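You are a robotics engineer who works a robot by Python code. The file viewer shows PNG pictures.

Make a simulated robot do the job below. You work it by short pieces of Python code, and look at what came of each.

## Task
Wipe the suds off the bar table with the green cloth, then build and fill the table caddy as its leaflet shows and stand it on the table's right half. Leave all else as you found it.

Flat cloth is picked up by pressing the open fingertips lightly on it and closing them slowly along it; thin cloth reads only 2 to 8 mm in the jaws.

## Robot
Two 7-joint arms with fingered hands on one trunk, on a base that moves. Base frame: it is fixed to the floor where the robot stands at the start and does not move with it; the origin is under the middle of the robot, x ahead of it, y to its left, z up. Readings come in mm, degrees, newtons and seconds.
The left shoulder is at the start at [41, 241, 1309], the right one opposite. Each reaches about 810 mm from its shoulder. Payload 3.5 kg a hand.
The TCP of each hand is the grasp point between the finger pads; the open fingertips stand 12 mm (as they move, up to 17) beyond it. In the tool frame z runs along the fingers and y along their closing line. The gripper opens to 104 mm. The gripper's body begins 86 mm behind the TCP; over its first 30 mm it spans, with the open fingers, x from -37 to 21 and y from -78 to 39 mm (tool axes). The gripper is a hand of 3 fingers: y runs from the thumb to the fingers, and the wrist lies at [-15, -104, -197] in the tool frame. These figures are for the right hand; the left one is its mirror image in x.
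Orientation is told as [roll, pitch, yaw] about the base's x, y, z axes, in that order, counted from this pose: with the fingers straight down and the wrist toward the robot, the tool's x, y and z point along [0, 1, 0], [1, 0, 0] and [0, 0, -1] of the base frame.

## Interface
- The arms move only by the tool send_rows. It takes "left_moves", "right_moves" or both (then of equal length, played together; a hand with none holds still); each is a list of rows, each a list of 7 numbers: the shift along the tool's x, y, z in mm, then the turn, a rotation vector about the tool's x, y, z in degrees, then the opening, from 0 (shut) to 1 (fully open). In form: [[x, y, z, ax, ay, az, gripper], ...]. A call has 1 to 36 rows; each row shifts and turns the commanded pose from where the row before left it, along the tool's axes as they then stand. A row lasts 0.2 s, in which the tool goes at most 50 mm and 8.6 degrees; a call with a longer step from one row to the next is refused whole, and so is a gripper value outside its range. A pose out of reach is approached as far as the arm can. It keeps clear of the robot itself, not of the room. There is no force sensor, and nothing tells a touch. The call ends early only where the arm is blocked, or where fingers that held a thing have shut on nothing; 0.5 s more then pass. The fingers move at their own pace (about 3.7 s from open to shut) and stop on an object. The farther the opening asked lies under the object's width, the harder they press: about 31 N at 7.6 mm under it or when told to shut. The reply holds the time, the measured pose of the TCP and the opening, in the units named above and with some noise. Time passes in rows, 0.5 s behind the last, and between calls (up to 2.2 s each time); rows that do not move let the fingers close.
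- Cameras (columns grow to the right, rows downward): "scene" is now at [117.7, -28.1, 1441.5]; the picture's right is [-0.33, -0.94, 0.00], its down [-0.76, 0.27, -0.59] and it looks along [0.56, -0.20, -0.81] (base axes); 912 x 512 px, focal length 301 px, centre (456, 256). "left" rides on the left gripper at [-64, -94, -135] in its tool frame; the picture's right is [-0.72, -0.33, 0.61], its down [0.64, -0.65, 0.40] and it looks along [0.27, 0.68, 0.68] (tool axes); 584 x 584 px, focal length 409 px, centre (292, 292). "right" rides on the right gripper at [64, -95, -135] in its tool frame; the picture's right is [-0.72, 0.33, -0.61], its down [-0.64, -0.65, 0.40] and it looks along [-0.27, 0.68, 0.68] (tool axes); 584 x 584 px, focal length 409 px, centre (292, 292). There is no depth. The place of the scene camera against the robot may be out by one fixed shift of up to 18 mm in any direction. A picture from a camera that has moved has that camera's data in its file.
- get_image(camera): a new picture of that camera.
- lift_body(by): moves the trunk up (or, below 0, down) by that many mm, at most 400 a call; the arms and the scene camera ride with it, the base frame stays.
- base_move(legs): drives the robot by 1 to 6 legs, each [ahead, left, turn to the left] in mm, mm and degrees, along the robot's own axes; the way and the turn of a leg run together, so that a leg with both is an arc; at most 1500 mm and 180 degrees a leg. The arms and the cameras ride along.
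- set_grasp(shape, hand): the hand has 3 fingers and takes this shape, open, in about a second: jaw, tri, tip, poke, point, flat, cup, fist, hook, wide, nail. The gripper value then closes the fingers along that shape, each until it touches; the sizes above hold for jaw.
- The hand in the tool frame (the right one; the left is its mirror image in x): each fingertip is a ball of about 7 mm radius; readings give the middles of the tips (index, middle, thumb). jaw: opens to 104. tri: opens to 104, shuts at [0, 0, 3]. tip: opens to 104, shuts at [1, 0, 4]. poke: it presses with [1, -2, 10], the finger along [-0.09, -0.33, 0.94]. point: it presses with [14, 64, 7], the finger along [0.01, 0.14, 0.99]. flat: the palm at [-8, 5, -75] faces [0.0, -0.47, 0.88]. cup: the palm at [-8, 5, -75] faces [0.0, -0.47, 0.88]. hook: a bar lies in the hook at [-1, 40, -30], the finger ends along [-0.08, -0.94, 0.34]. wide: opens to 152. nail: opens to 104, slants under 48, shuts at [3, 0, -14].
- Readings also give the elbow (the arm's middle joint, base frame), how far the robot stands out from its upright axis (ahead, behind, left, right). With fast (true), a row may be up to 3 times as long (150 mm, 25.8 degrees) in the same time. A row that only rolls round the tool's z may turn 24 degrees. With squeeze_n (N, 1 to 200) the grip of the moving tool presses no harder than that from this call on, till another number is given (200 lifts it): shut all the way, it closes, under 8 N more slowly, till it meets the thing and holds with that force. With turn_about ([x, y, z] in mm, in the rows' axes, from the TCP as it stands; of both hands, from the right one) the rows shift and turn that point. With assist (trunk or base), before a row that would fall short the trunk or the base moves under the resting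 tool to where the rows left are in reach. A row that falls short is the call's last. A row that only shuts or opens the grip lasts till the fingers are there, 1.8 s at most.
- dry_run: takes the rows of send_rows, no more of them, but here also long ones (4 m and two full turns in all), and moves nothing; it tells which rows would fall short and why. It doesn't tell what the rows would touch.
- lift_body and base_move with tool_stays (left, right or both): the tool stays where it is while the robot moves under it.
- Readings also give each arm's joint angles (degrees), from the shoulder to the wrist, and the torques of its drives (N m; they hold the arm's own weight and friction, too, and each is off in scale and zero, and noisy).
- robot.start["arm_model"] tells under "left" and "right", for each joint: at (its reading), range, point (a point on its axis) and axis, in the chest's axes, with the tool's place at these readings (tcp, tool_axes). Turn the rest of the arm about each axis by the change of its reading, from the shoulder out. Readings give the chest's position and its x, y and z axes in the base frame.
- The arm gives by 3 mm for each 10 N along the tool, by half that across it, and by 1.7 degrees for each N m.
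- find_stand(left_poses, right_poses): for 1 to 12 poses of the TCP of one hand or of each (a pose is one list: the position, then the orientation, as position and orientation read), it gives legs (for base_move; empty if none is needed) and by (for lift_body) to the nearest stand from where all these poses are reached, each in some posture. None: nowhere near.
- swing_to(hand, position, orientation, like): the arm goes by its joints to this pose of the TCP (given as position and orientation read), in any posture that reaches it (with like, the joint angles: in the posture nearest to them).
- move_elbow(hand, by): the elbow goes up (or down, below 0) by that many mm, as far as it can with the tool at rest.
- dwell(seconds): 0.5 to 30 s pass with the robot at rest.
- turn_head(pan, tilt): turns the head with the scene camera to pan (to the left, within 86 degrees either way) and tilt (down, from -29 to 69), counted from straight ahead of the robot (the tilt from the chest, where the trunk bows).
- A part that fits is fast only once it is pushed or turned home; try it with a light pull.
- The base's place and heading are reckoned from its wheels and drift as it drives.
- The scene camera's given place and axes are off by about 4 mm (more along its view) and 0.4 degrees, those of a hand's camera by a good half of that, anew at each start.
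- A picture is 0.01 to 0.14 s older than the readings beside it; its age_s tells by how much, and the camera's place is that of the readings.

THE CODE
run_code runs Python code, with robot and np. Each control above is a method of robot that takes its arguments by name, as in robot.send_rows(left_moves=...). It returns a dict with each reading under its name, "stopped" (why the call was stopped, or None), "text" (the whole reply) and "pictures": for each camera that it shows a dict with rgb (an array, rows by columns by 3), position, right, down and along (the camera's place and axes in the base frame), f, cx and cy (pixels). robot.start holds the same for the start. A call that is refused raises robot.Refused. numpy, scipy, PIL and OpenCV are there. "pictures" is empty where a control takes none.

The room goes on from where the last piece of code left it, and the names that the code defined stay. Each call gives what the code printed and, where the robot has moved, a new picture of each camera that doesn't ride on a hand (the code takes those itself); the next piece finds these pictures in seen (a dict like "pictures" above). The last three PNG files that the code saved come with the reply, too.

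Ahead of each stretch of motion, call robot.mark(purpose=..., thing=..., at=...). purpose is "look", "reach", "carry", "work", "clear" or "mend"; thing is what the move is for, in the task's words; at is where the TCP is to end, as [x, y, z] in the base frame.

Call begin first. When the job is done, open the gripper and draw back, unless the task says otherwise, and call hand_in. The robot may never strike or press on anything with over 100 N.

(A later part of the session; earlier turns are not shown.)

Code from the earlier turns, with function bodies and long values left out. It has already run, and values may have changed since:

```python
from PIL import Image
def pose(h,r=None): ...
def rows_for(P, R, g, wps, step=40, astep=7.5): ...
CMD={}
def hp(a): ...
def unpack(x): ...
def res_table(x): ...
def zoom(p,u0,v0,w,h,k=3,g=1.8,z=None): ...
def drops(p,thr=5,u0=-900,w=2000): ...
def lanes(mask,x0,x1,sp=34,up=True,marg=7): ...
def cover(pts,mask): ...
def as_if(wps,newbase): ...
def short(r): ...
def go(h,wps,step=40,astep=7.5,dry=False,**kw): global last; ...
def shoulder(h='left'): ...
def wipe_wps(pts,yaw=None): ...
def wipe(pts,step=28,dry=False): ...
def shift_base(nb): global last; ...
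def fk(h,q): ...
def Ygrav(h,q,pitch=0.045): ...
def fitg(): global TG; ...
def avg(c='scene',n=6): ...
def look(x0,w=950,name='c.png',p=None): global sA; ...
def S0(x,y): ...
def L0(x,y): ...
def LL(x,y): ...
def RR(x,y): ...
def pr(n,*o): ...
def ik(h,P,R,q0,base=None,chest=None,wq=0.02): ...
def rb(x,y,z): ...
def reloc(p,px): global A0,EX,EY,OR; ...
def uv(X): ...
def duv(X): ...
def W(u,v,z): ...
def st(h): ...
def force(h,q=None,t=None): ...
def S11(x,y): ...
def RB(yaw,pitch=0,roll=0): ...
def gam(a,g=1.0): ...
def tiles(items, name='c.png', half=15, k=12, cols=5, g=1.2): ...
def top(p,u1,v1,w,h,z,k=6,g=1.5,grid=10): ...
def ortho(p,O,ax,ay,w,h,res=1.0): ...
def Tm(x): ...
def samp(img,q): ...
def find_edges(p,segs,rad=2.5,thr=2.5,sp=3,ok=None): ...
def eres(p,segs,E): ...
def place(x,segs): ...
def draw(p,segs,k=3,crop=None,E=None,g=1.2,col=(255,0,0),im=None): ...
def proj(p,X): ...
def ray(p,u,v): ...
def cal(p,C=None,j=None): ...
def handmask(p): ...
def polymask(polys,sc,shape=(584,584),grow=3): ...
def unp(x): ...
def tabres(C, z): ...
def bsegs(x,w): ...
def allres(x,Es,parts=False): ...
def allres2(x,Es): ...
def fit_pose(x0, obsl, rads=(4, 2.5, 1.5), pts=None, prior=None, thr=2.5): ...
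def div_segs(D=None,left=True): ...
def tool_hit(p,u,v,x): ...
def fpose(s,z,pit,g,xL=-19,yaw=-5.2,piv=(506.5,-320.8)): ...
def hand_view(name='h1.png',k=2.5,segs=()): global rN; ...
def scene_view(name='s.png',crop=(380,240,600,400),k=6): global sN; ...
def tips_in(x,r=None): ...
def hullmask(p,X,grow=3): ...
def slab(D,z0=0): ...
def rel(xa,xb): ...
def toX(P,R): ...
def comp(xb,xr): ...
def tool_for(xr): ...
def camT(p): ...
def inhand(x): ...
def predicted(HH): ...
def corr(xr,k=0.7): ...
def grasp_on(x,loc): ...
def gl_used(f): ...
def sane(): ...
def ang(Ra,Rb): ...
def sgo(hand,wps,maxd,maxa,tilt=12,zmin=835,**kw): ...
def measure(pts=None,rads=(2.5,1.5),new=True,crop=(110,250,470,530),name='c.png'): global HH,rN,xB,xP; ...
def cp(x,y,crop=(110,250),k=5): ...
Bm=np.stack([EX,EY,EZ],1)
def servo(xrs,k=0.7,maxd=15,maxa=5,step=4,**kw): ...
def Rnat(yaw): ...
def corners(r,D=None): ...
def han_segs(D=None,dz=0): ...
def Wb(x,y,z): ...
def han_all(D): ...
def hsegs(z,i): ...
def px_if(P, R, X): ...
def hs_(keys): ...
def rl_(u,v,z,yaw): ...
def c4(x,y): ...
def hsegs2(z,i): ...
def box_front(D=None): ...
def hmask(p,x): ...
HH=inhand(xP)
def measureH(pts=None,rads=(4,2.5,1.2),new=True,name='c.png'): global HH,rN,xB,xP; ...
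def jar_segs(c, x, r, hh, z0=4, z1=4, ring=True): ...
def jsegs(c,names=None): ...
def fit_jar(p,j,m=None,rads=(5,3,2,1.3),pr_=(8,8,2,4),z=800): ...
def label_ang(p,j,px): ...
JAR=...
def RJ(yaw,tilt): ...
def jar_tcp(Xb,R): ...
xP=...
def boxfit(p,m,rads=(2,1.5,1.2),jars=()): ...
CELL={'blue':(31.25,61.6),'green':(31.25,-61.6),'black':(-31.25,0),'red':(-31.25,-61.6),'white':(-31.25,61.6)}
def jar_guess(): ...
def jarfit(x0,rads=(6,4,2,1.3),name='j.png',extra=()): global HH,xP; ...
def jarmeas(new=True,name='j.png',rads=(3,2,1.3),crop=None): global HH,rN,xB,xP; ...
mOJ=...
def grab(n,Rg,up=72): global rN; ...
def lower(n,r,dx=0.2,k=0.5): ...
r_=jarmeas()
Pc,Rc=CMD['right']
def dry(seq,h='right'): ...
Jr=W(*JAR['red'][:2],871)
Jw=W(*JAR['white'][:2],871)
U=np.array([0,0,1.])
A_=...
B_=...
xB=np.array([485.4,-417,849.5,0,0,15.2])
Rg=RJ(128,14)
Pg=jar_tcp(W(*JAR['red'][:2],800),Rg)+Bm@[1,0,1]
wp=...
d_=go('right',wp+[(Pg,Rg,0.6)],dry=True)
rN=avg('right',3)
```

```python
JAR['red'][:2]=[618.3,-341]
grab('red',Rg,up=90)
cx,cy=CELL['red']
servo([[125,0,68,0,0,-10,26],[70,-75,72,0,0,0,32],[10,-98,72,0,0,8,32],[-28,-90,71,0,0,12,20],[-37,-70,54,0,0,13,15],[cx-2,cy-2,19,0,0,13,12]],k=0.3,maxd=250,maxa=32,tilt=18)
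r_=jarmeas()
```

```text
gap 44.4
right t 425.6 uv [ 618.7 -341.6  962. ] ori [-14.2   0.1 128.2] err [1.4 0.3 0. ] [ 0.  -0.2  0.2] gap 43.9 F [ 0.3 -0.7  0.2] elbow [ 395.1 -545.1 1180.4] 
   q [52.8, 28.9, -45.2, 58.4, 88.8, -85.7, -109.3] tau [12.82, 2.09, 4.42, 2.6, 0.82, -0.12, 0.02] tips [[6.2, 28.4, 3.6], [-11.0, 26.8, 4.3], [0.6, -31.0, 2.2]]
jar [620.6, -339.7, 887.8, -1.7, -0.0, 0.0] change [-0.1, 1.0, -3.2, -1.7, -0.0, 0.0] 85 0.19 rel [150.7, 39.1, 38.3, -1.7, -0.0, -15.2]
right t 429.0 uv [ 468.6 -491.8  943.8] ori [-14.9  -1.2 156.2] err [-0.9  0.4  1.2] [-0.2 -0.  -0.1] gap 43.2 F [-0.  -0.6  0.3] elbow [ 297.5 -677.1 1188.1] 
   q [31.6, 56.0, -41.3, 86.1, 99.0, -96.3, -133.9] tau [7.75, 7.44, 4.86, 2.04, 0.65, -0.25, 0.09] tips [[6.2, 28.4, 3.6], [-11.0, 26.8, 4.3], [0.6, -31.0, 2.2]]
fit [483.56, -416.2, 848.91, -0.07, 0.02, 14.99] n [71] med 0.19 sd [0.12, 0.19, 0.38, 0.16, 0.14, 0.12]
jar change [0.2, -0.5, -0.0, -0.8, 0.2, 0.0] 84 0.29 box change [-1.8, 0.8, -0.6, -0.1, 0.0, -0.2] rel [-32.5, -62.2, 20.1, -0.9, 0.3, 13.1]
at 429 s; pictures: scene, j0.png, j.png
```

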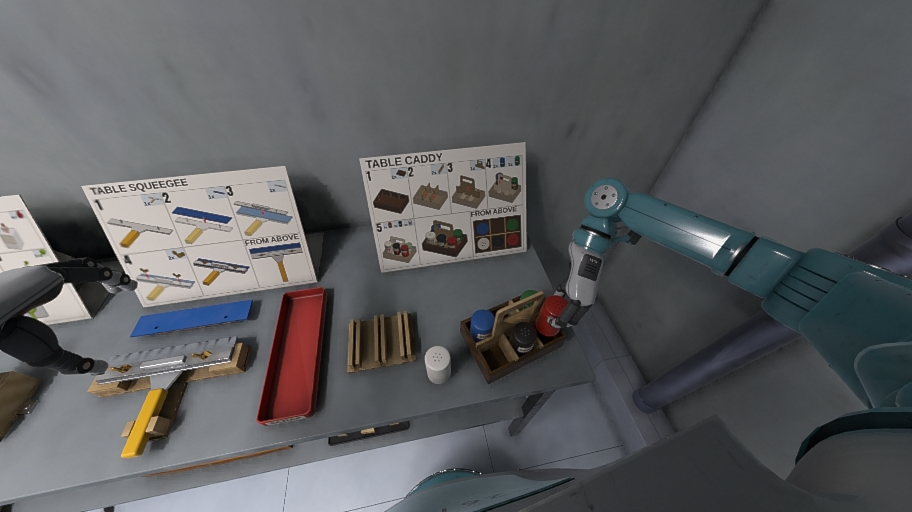

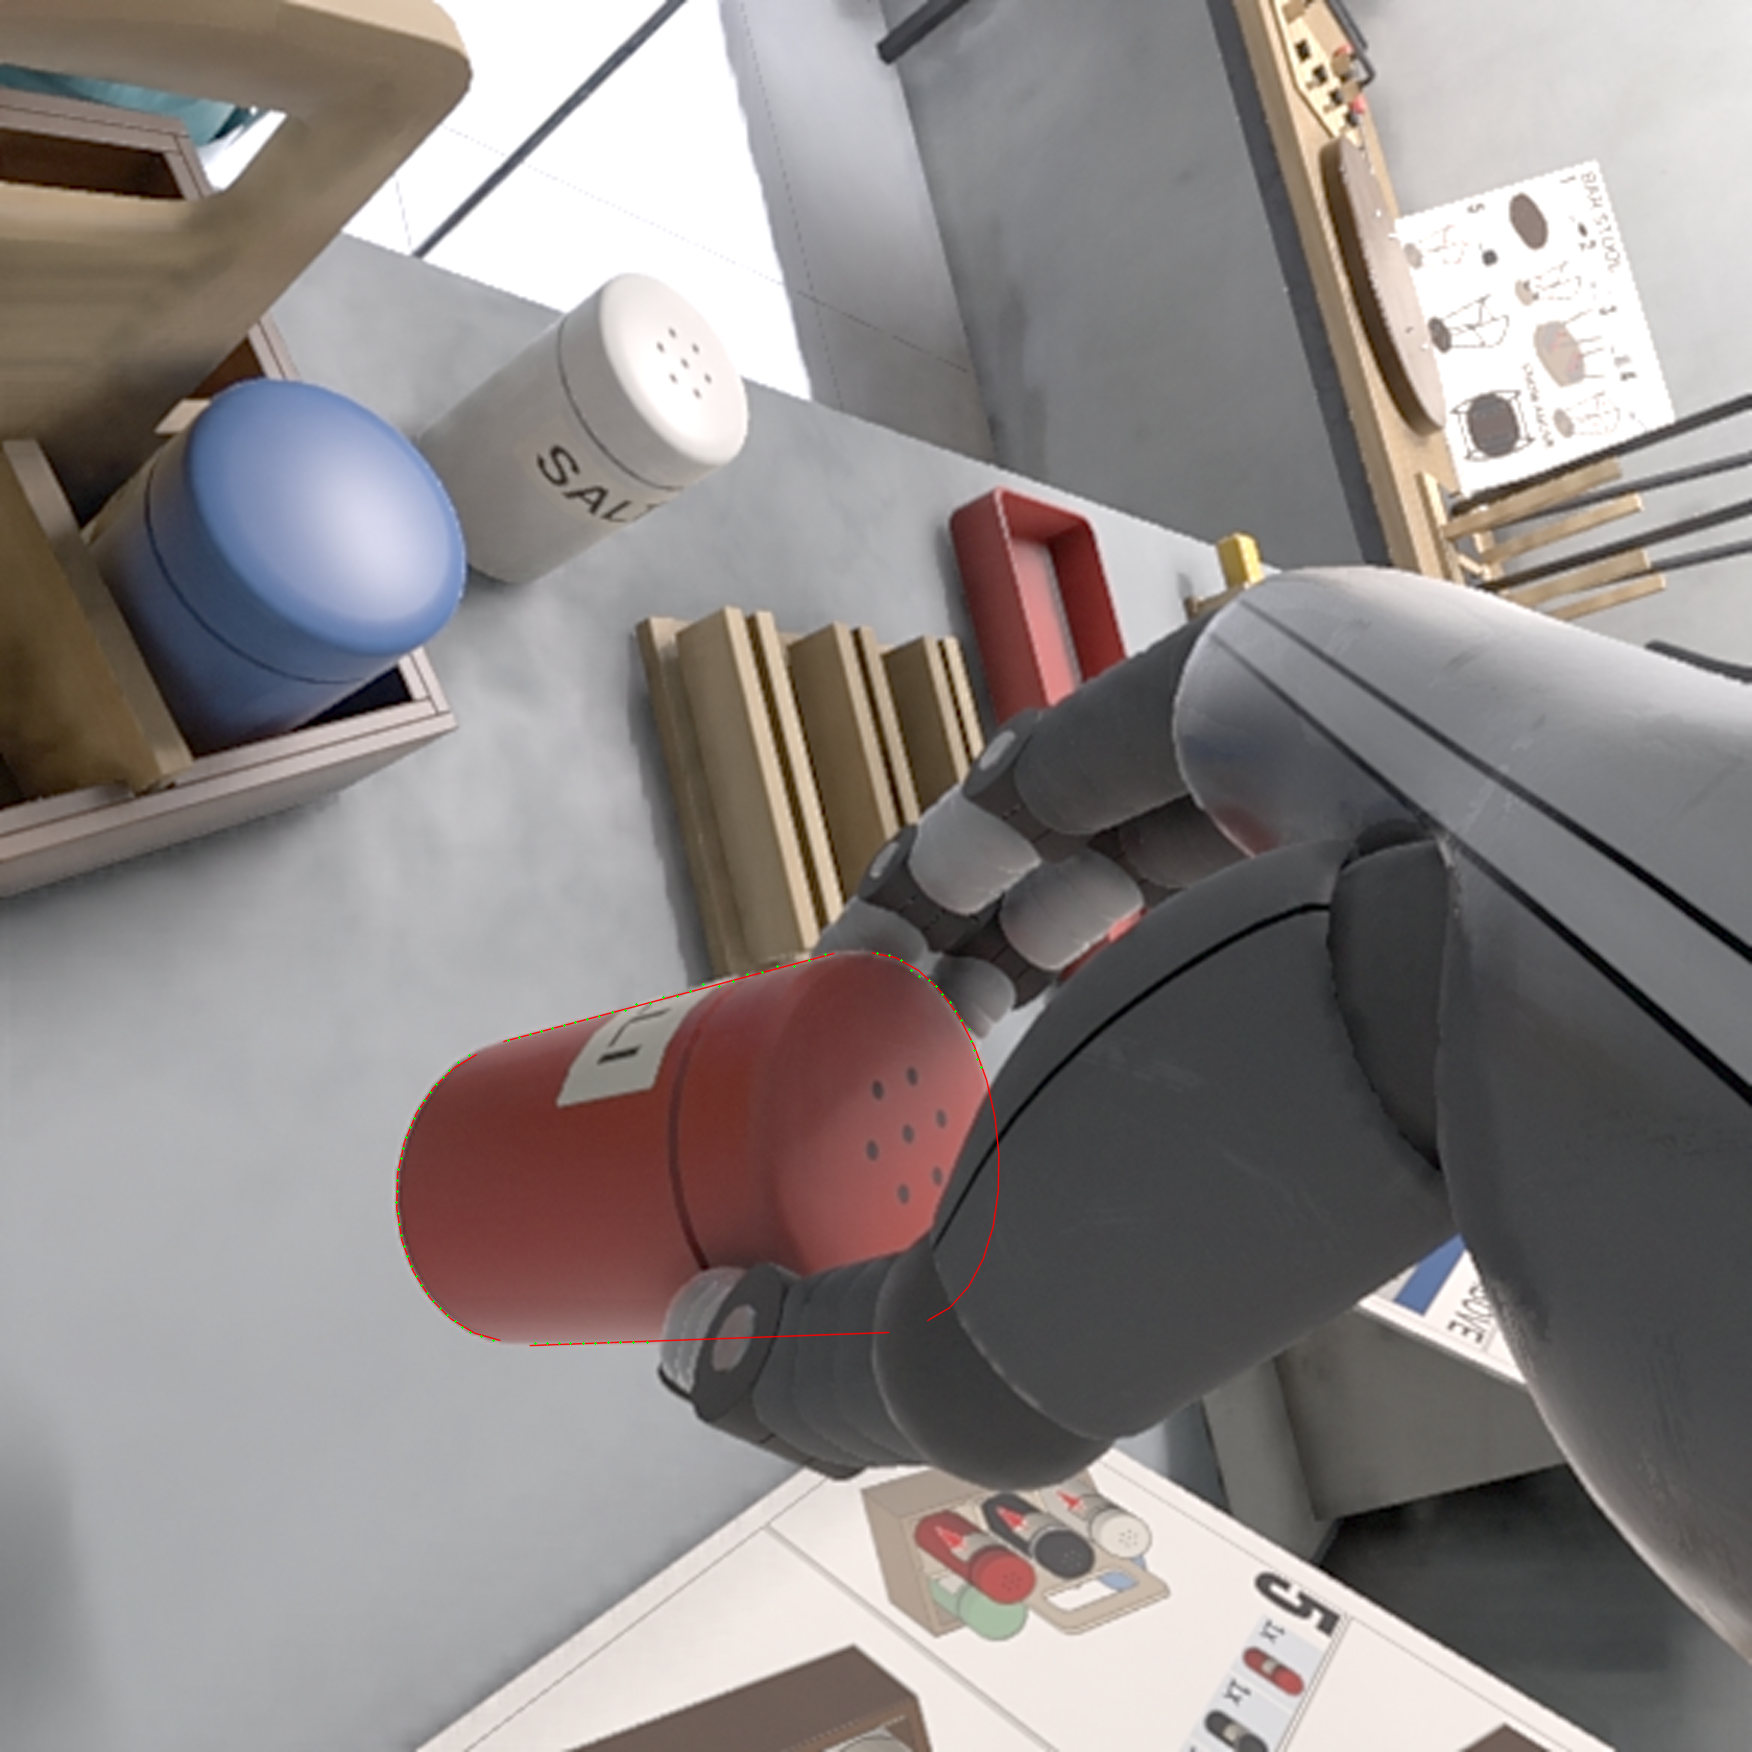

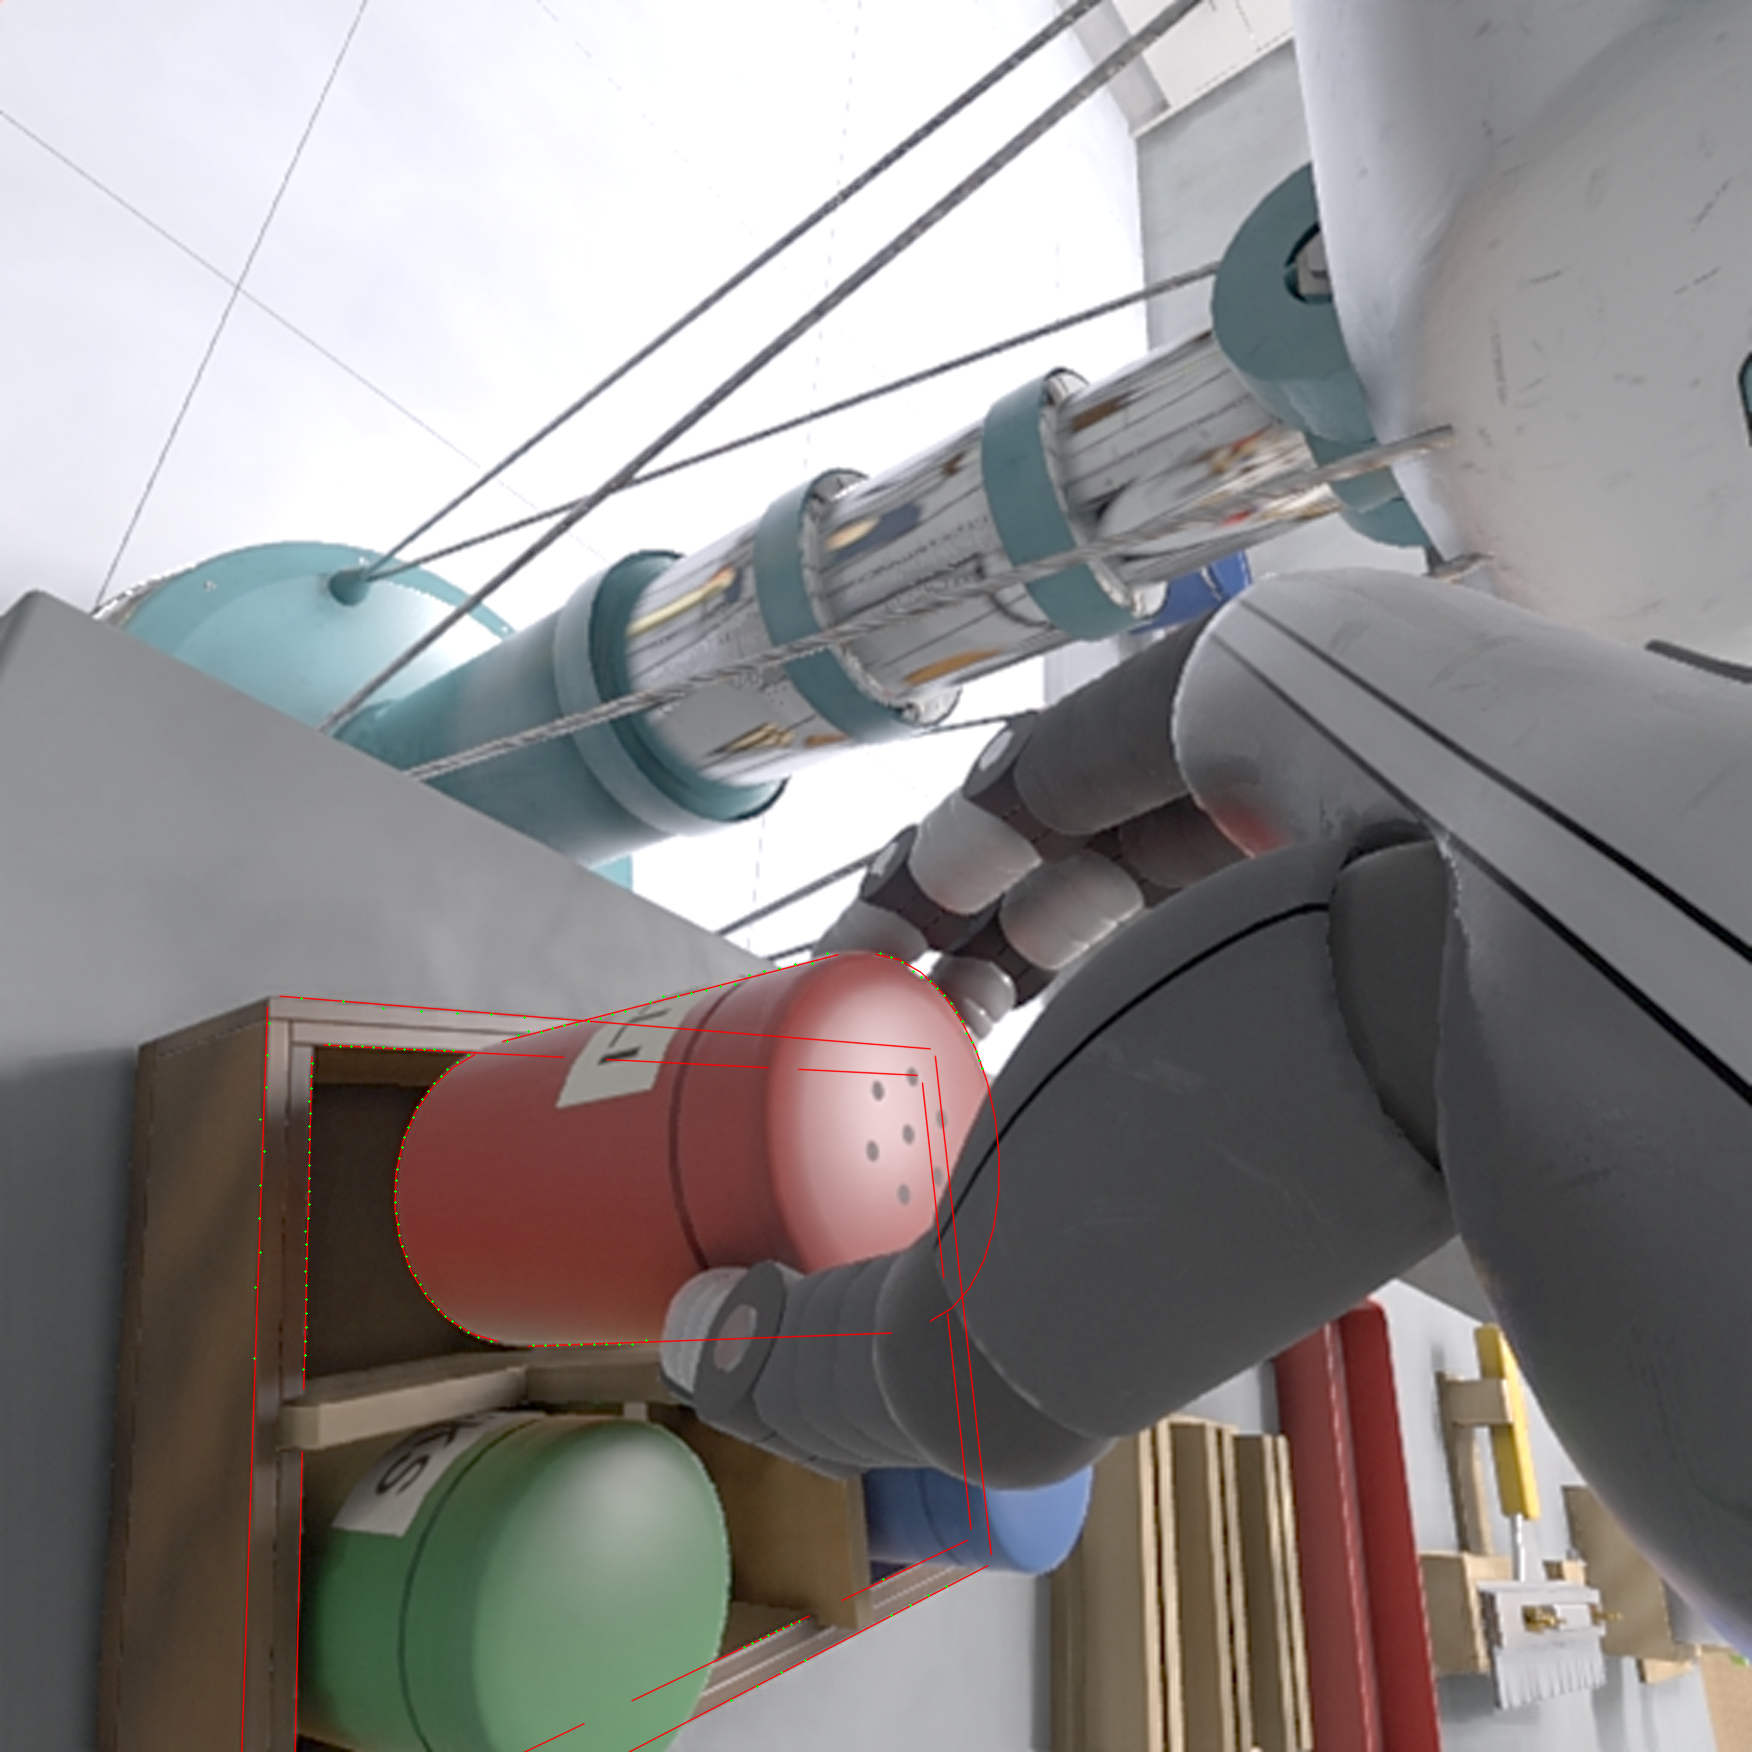

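```python
def fixz(dz=71.8):
    global xP,HH
    C=uv(np.array(cal(rN)['position']));zt=pose('right')[0][2]-dz;xP=np.r_[C+(xP[:3]-C)*(zt-C[2])/(xP[2]-C[2]),xP[3:]];HH=inhand(xP);r=rel(xP,xB);print('rel',r.round(1));return r
r_=fixz(72.3);lower('red',r_);hand_view('h1.png',2);scene_view('s.png',(420,260,600,400),7)
```

```text
rel [-32.4 -64.   22.5  -0.9   0.3  13.1]
df -0.29156113297609587
right t 432.0 uv [ 471.3 -490.   880.4] ori [-15.5  -1.4 156.2] err [1.3 0.1 1.6] [ 0.1 -0.1 -0. ] gap 43.2 F [-0.8 -0.3  5. ] elbow [ 300.9 -651.2 1164.1] 
   q [30.2, 49.7, -43.7, 74.6, 94.2, -92.6, -142.6] tau [7.1, 6.76, 3.43, 1.79, 0.04, 0.06, 0.13] tips [[6.2, 28.4, 3.6], [-11.0, 26.8, 4.3], [-1.6, -31.3, 3.4]]
at 432 s; pictures: scene, h1.png, s.png
```

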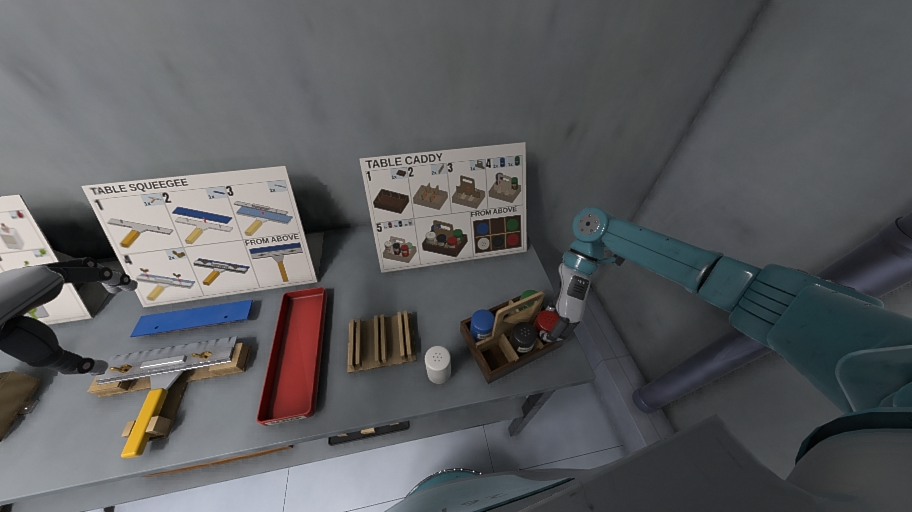

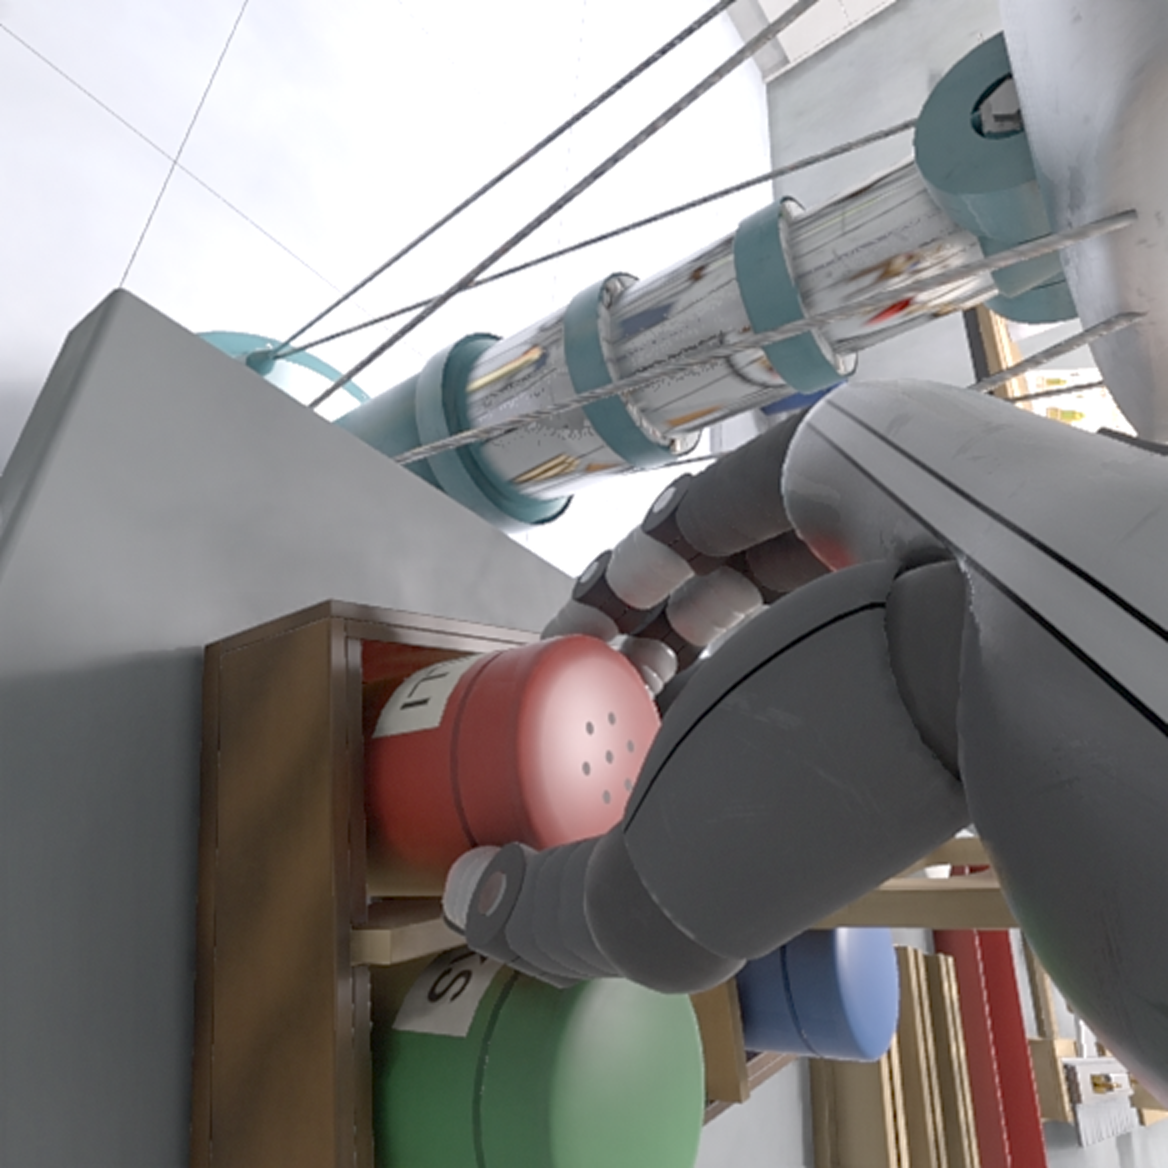

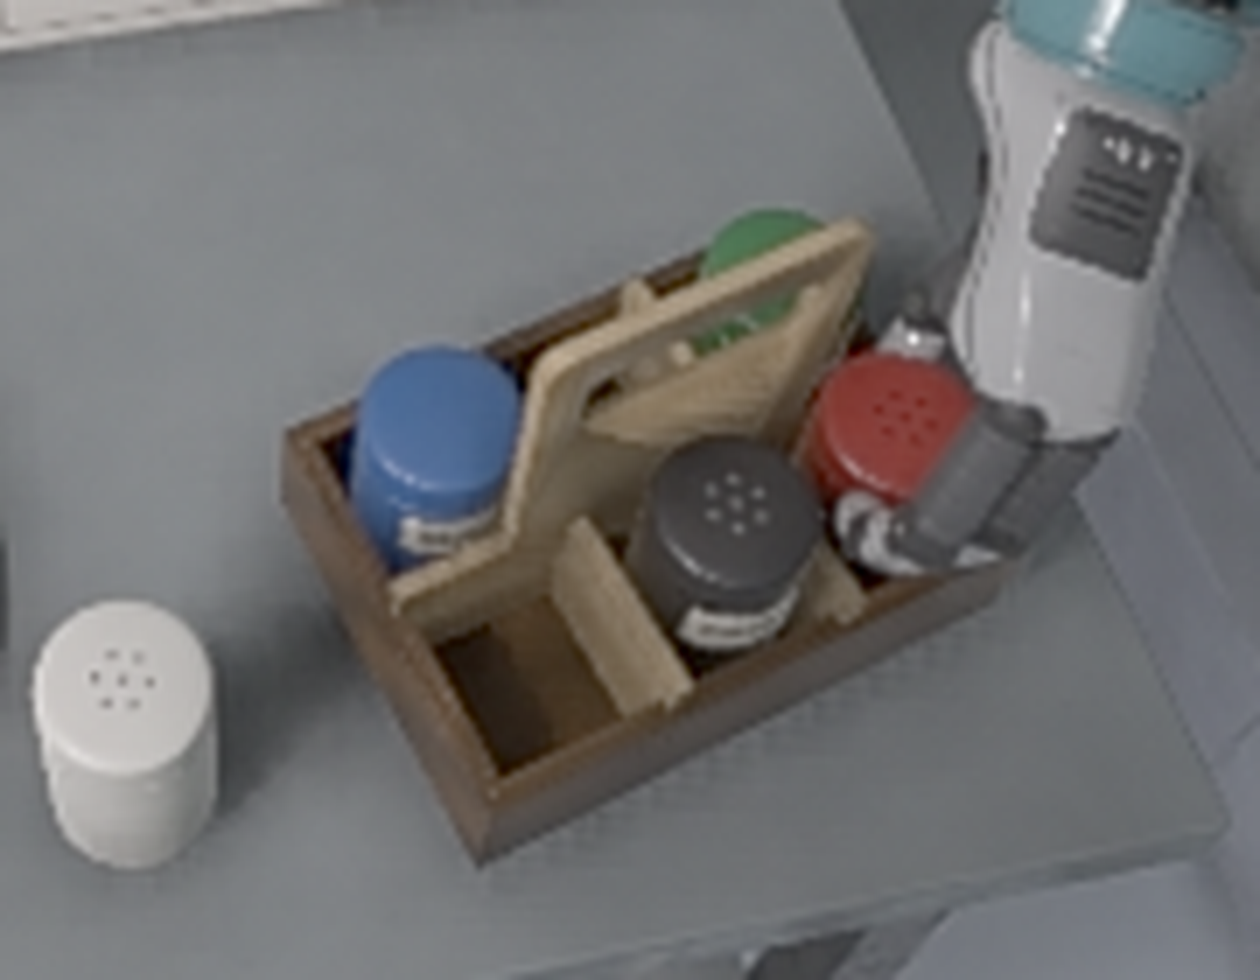

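```python
placed=['blue','green','black','red'];xB=np.array([485.2,-417,849.5,0,0,15.15]);Pc,Rc=CMD['right'];JAR['white'][:2]=[439.3,-242.3]
Rg=RJ(212,11);Pg=jar_tcp(W(*JAR['white'][:2],800),Rg)+Bm@[1,0,1]
wp=[(Pc+[0,0,32],Rc,0.56,12),(Wb(-42,-62,965),RJ(160,14),0.6,30),(Wb(-50,-35,995),RJ(168,13),0.64,30),(Wb(-45,90,995),RJ(195,12),0.68,40),(Pg+[0,0,75],RJ(210,11),0.68,40),(Pg+[0,0,40],Rg,0.68,20)]
d_=go('right',wp+[(Pg,Rg,0.6)],dry=True);print(d_);assert d_.startswith('every')
robot.mark(purpose='clear',thing='red jar',at=(Pc+[0,0,32]).tolist())
sgo('right',[(Pc,Rc,0.55)],5,2,tilt=17)
robot.mark(purpose='reach',thing='white jar',at=Pg.tolist())
sgo('right',wp,280,60,tilt=17,astep=8.4);st('right')
rN=avg('right',3);yg_=fit_jar(rN,JAR['white'],mOJ,pr_=(8,8,.3,.5));Image.fromarray(draw(cal(rN),jsegs(cal(rN),['white']),2.5)).save('h1.png')
```

```text
every row is in reach n=17
right t 436.8 uv [ 441.  -246.8  910.3] ori [ -11.    -0.3 -147.6] err [ 0.1 -2.5 -1.7] [-0.2  0.3  0.4] gap 70.2 F [0.9 0.2 0.9] elbow [ 412.8 -444.6 1184.1] 
   q [60.9, 11.7, -85.3, 66.9, 90.5, -102.6, -149.5] tau [11.93, -1.04, 3.85, 1.9, 0.4, -0.57, 0.1] tips [[6.2, 41.8, 3.7], [-10.4, 41.8, 3.8], [0.1, -43.6, 2.9]]
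  jar [436.8, -242.2, 25.3, 82.7] 104 0.26
at 437 s; pictures: scene, h1.png
```

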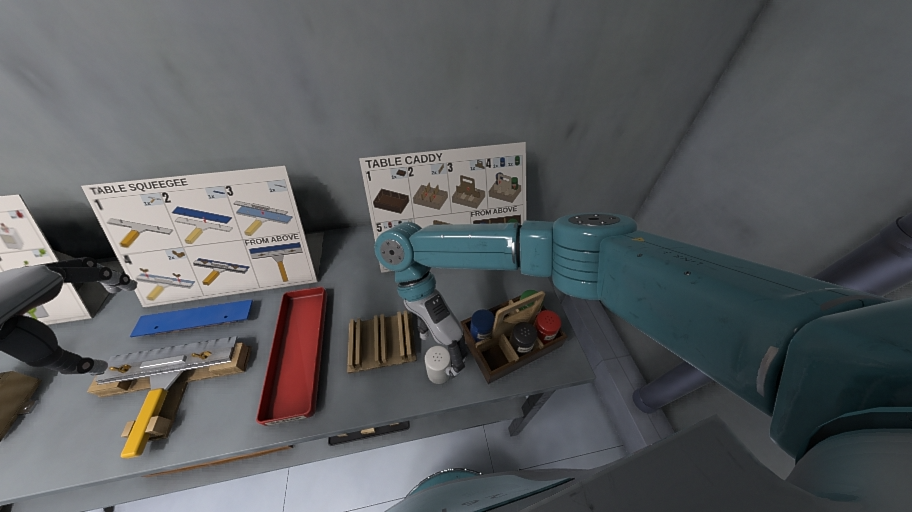

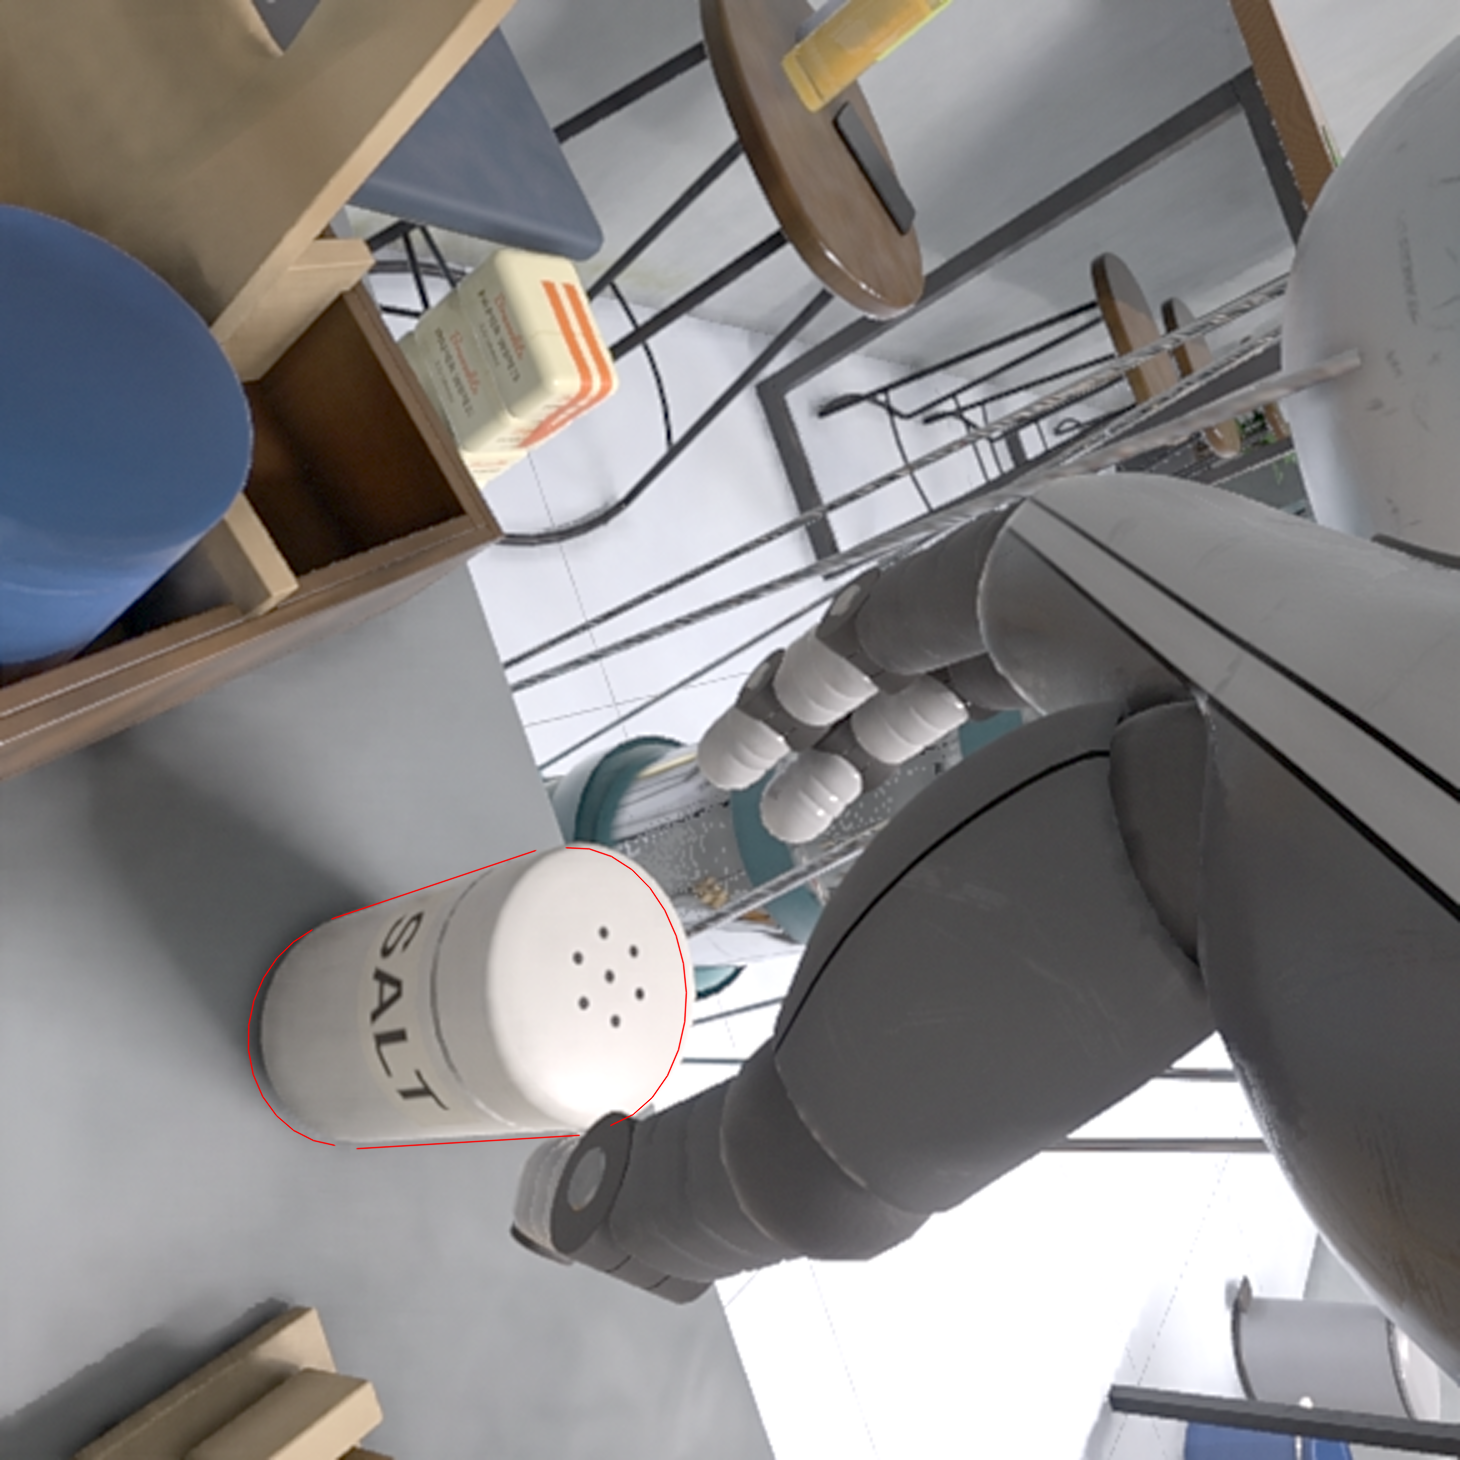

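```python
JAR['white'][:2]=[437.3,-242]
grab('white',Rg,up=45)
cx,cy=CELL['white']
servo([[-12,160,16,0,0,-75,26],[-22,135,24,0,0,-130,26],[-33,92,24,0,0,-157,14],[cx-2,cy+1.5,20,0,0,-159,10]],k=0.3,maxd=160,maxa=150,astep=8.4,tilt=18)
r_=jarmeas()
```

```text
gap 43.7
right t 440.6 uv [ 438.6 -244.2  915. ] ori [ -10.9   -0.1 -147.7] err [-0.3 -0.3 -2. ] [-0.1  0.   0.3] gap 43.2 F [ 1.6  0.1 -0.1] elbow [ 413.8 -445.8 1185.7] 
   q [61.8, 11.9, -85.9, 68.1, 91.5, -102.4, -148.3] tau [11.61, -1.23, 4.84, 1.99, 0.63, -0.67, 0.14] tips [[5.5, 26.9, 3.8], [-10.8, 28.0, 3.9], [0.3, -31.1, 3.5]]
jar [437.8, -241.0, 842.3, 0.3, -1.1, 0.0] change [-0.2, 1.4, -1.7, 0.3, -1.1, 0.0] 74 0.29 rel [0.2, 182.3, -7.2, 0.3, -1.1, -15.1]
right t 445.5 uv [ 432.3 -366.   943.1] ori [-11.2  -0.7  68.3] err [-0.8 -1.9 -0.5] [-0.4  0.2  0.1] gap 42.4 F [-1.2 -0.8  0.7] elbow [ 251.8 -704.9 1202.5] 
   q [18.8, 64.4, -55.2, 130.2, 33.4, -43.7, 3.9] tau [4.87, 6.03, 4.34, 3.62, -0.16, 0.83, 0.12] tips [[5.5, 26.9, 3.8], [-10.8, 28.0, 3.9], [-0.9, -31.4, 2.6]]
fit [484.97, -415.72, 848.62, -0.04, -0.01, 14.95] n [58] med 0.18 sd [0.46, 0.42, 1.11, 0.15, 0.15, 0.13]
jar change [-0.5, -0.4, 0.7, -0.1, -0.1, -0.0] 78 0.18 box change [-0.2, 1.3, -0.9, -0.0, -0.0, -0.2] rel [-33.9, 60.2, 22.3, -0.1, -0.4, -159.2]
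at 446 s; pictures: scene, j0.png, j.png
```

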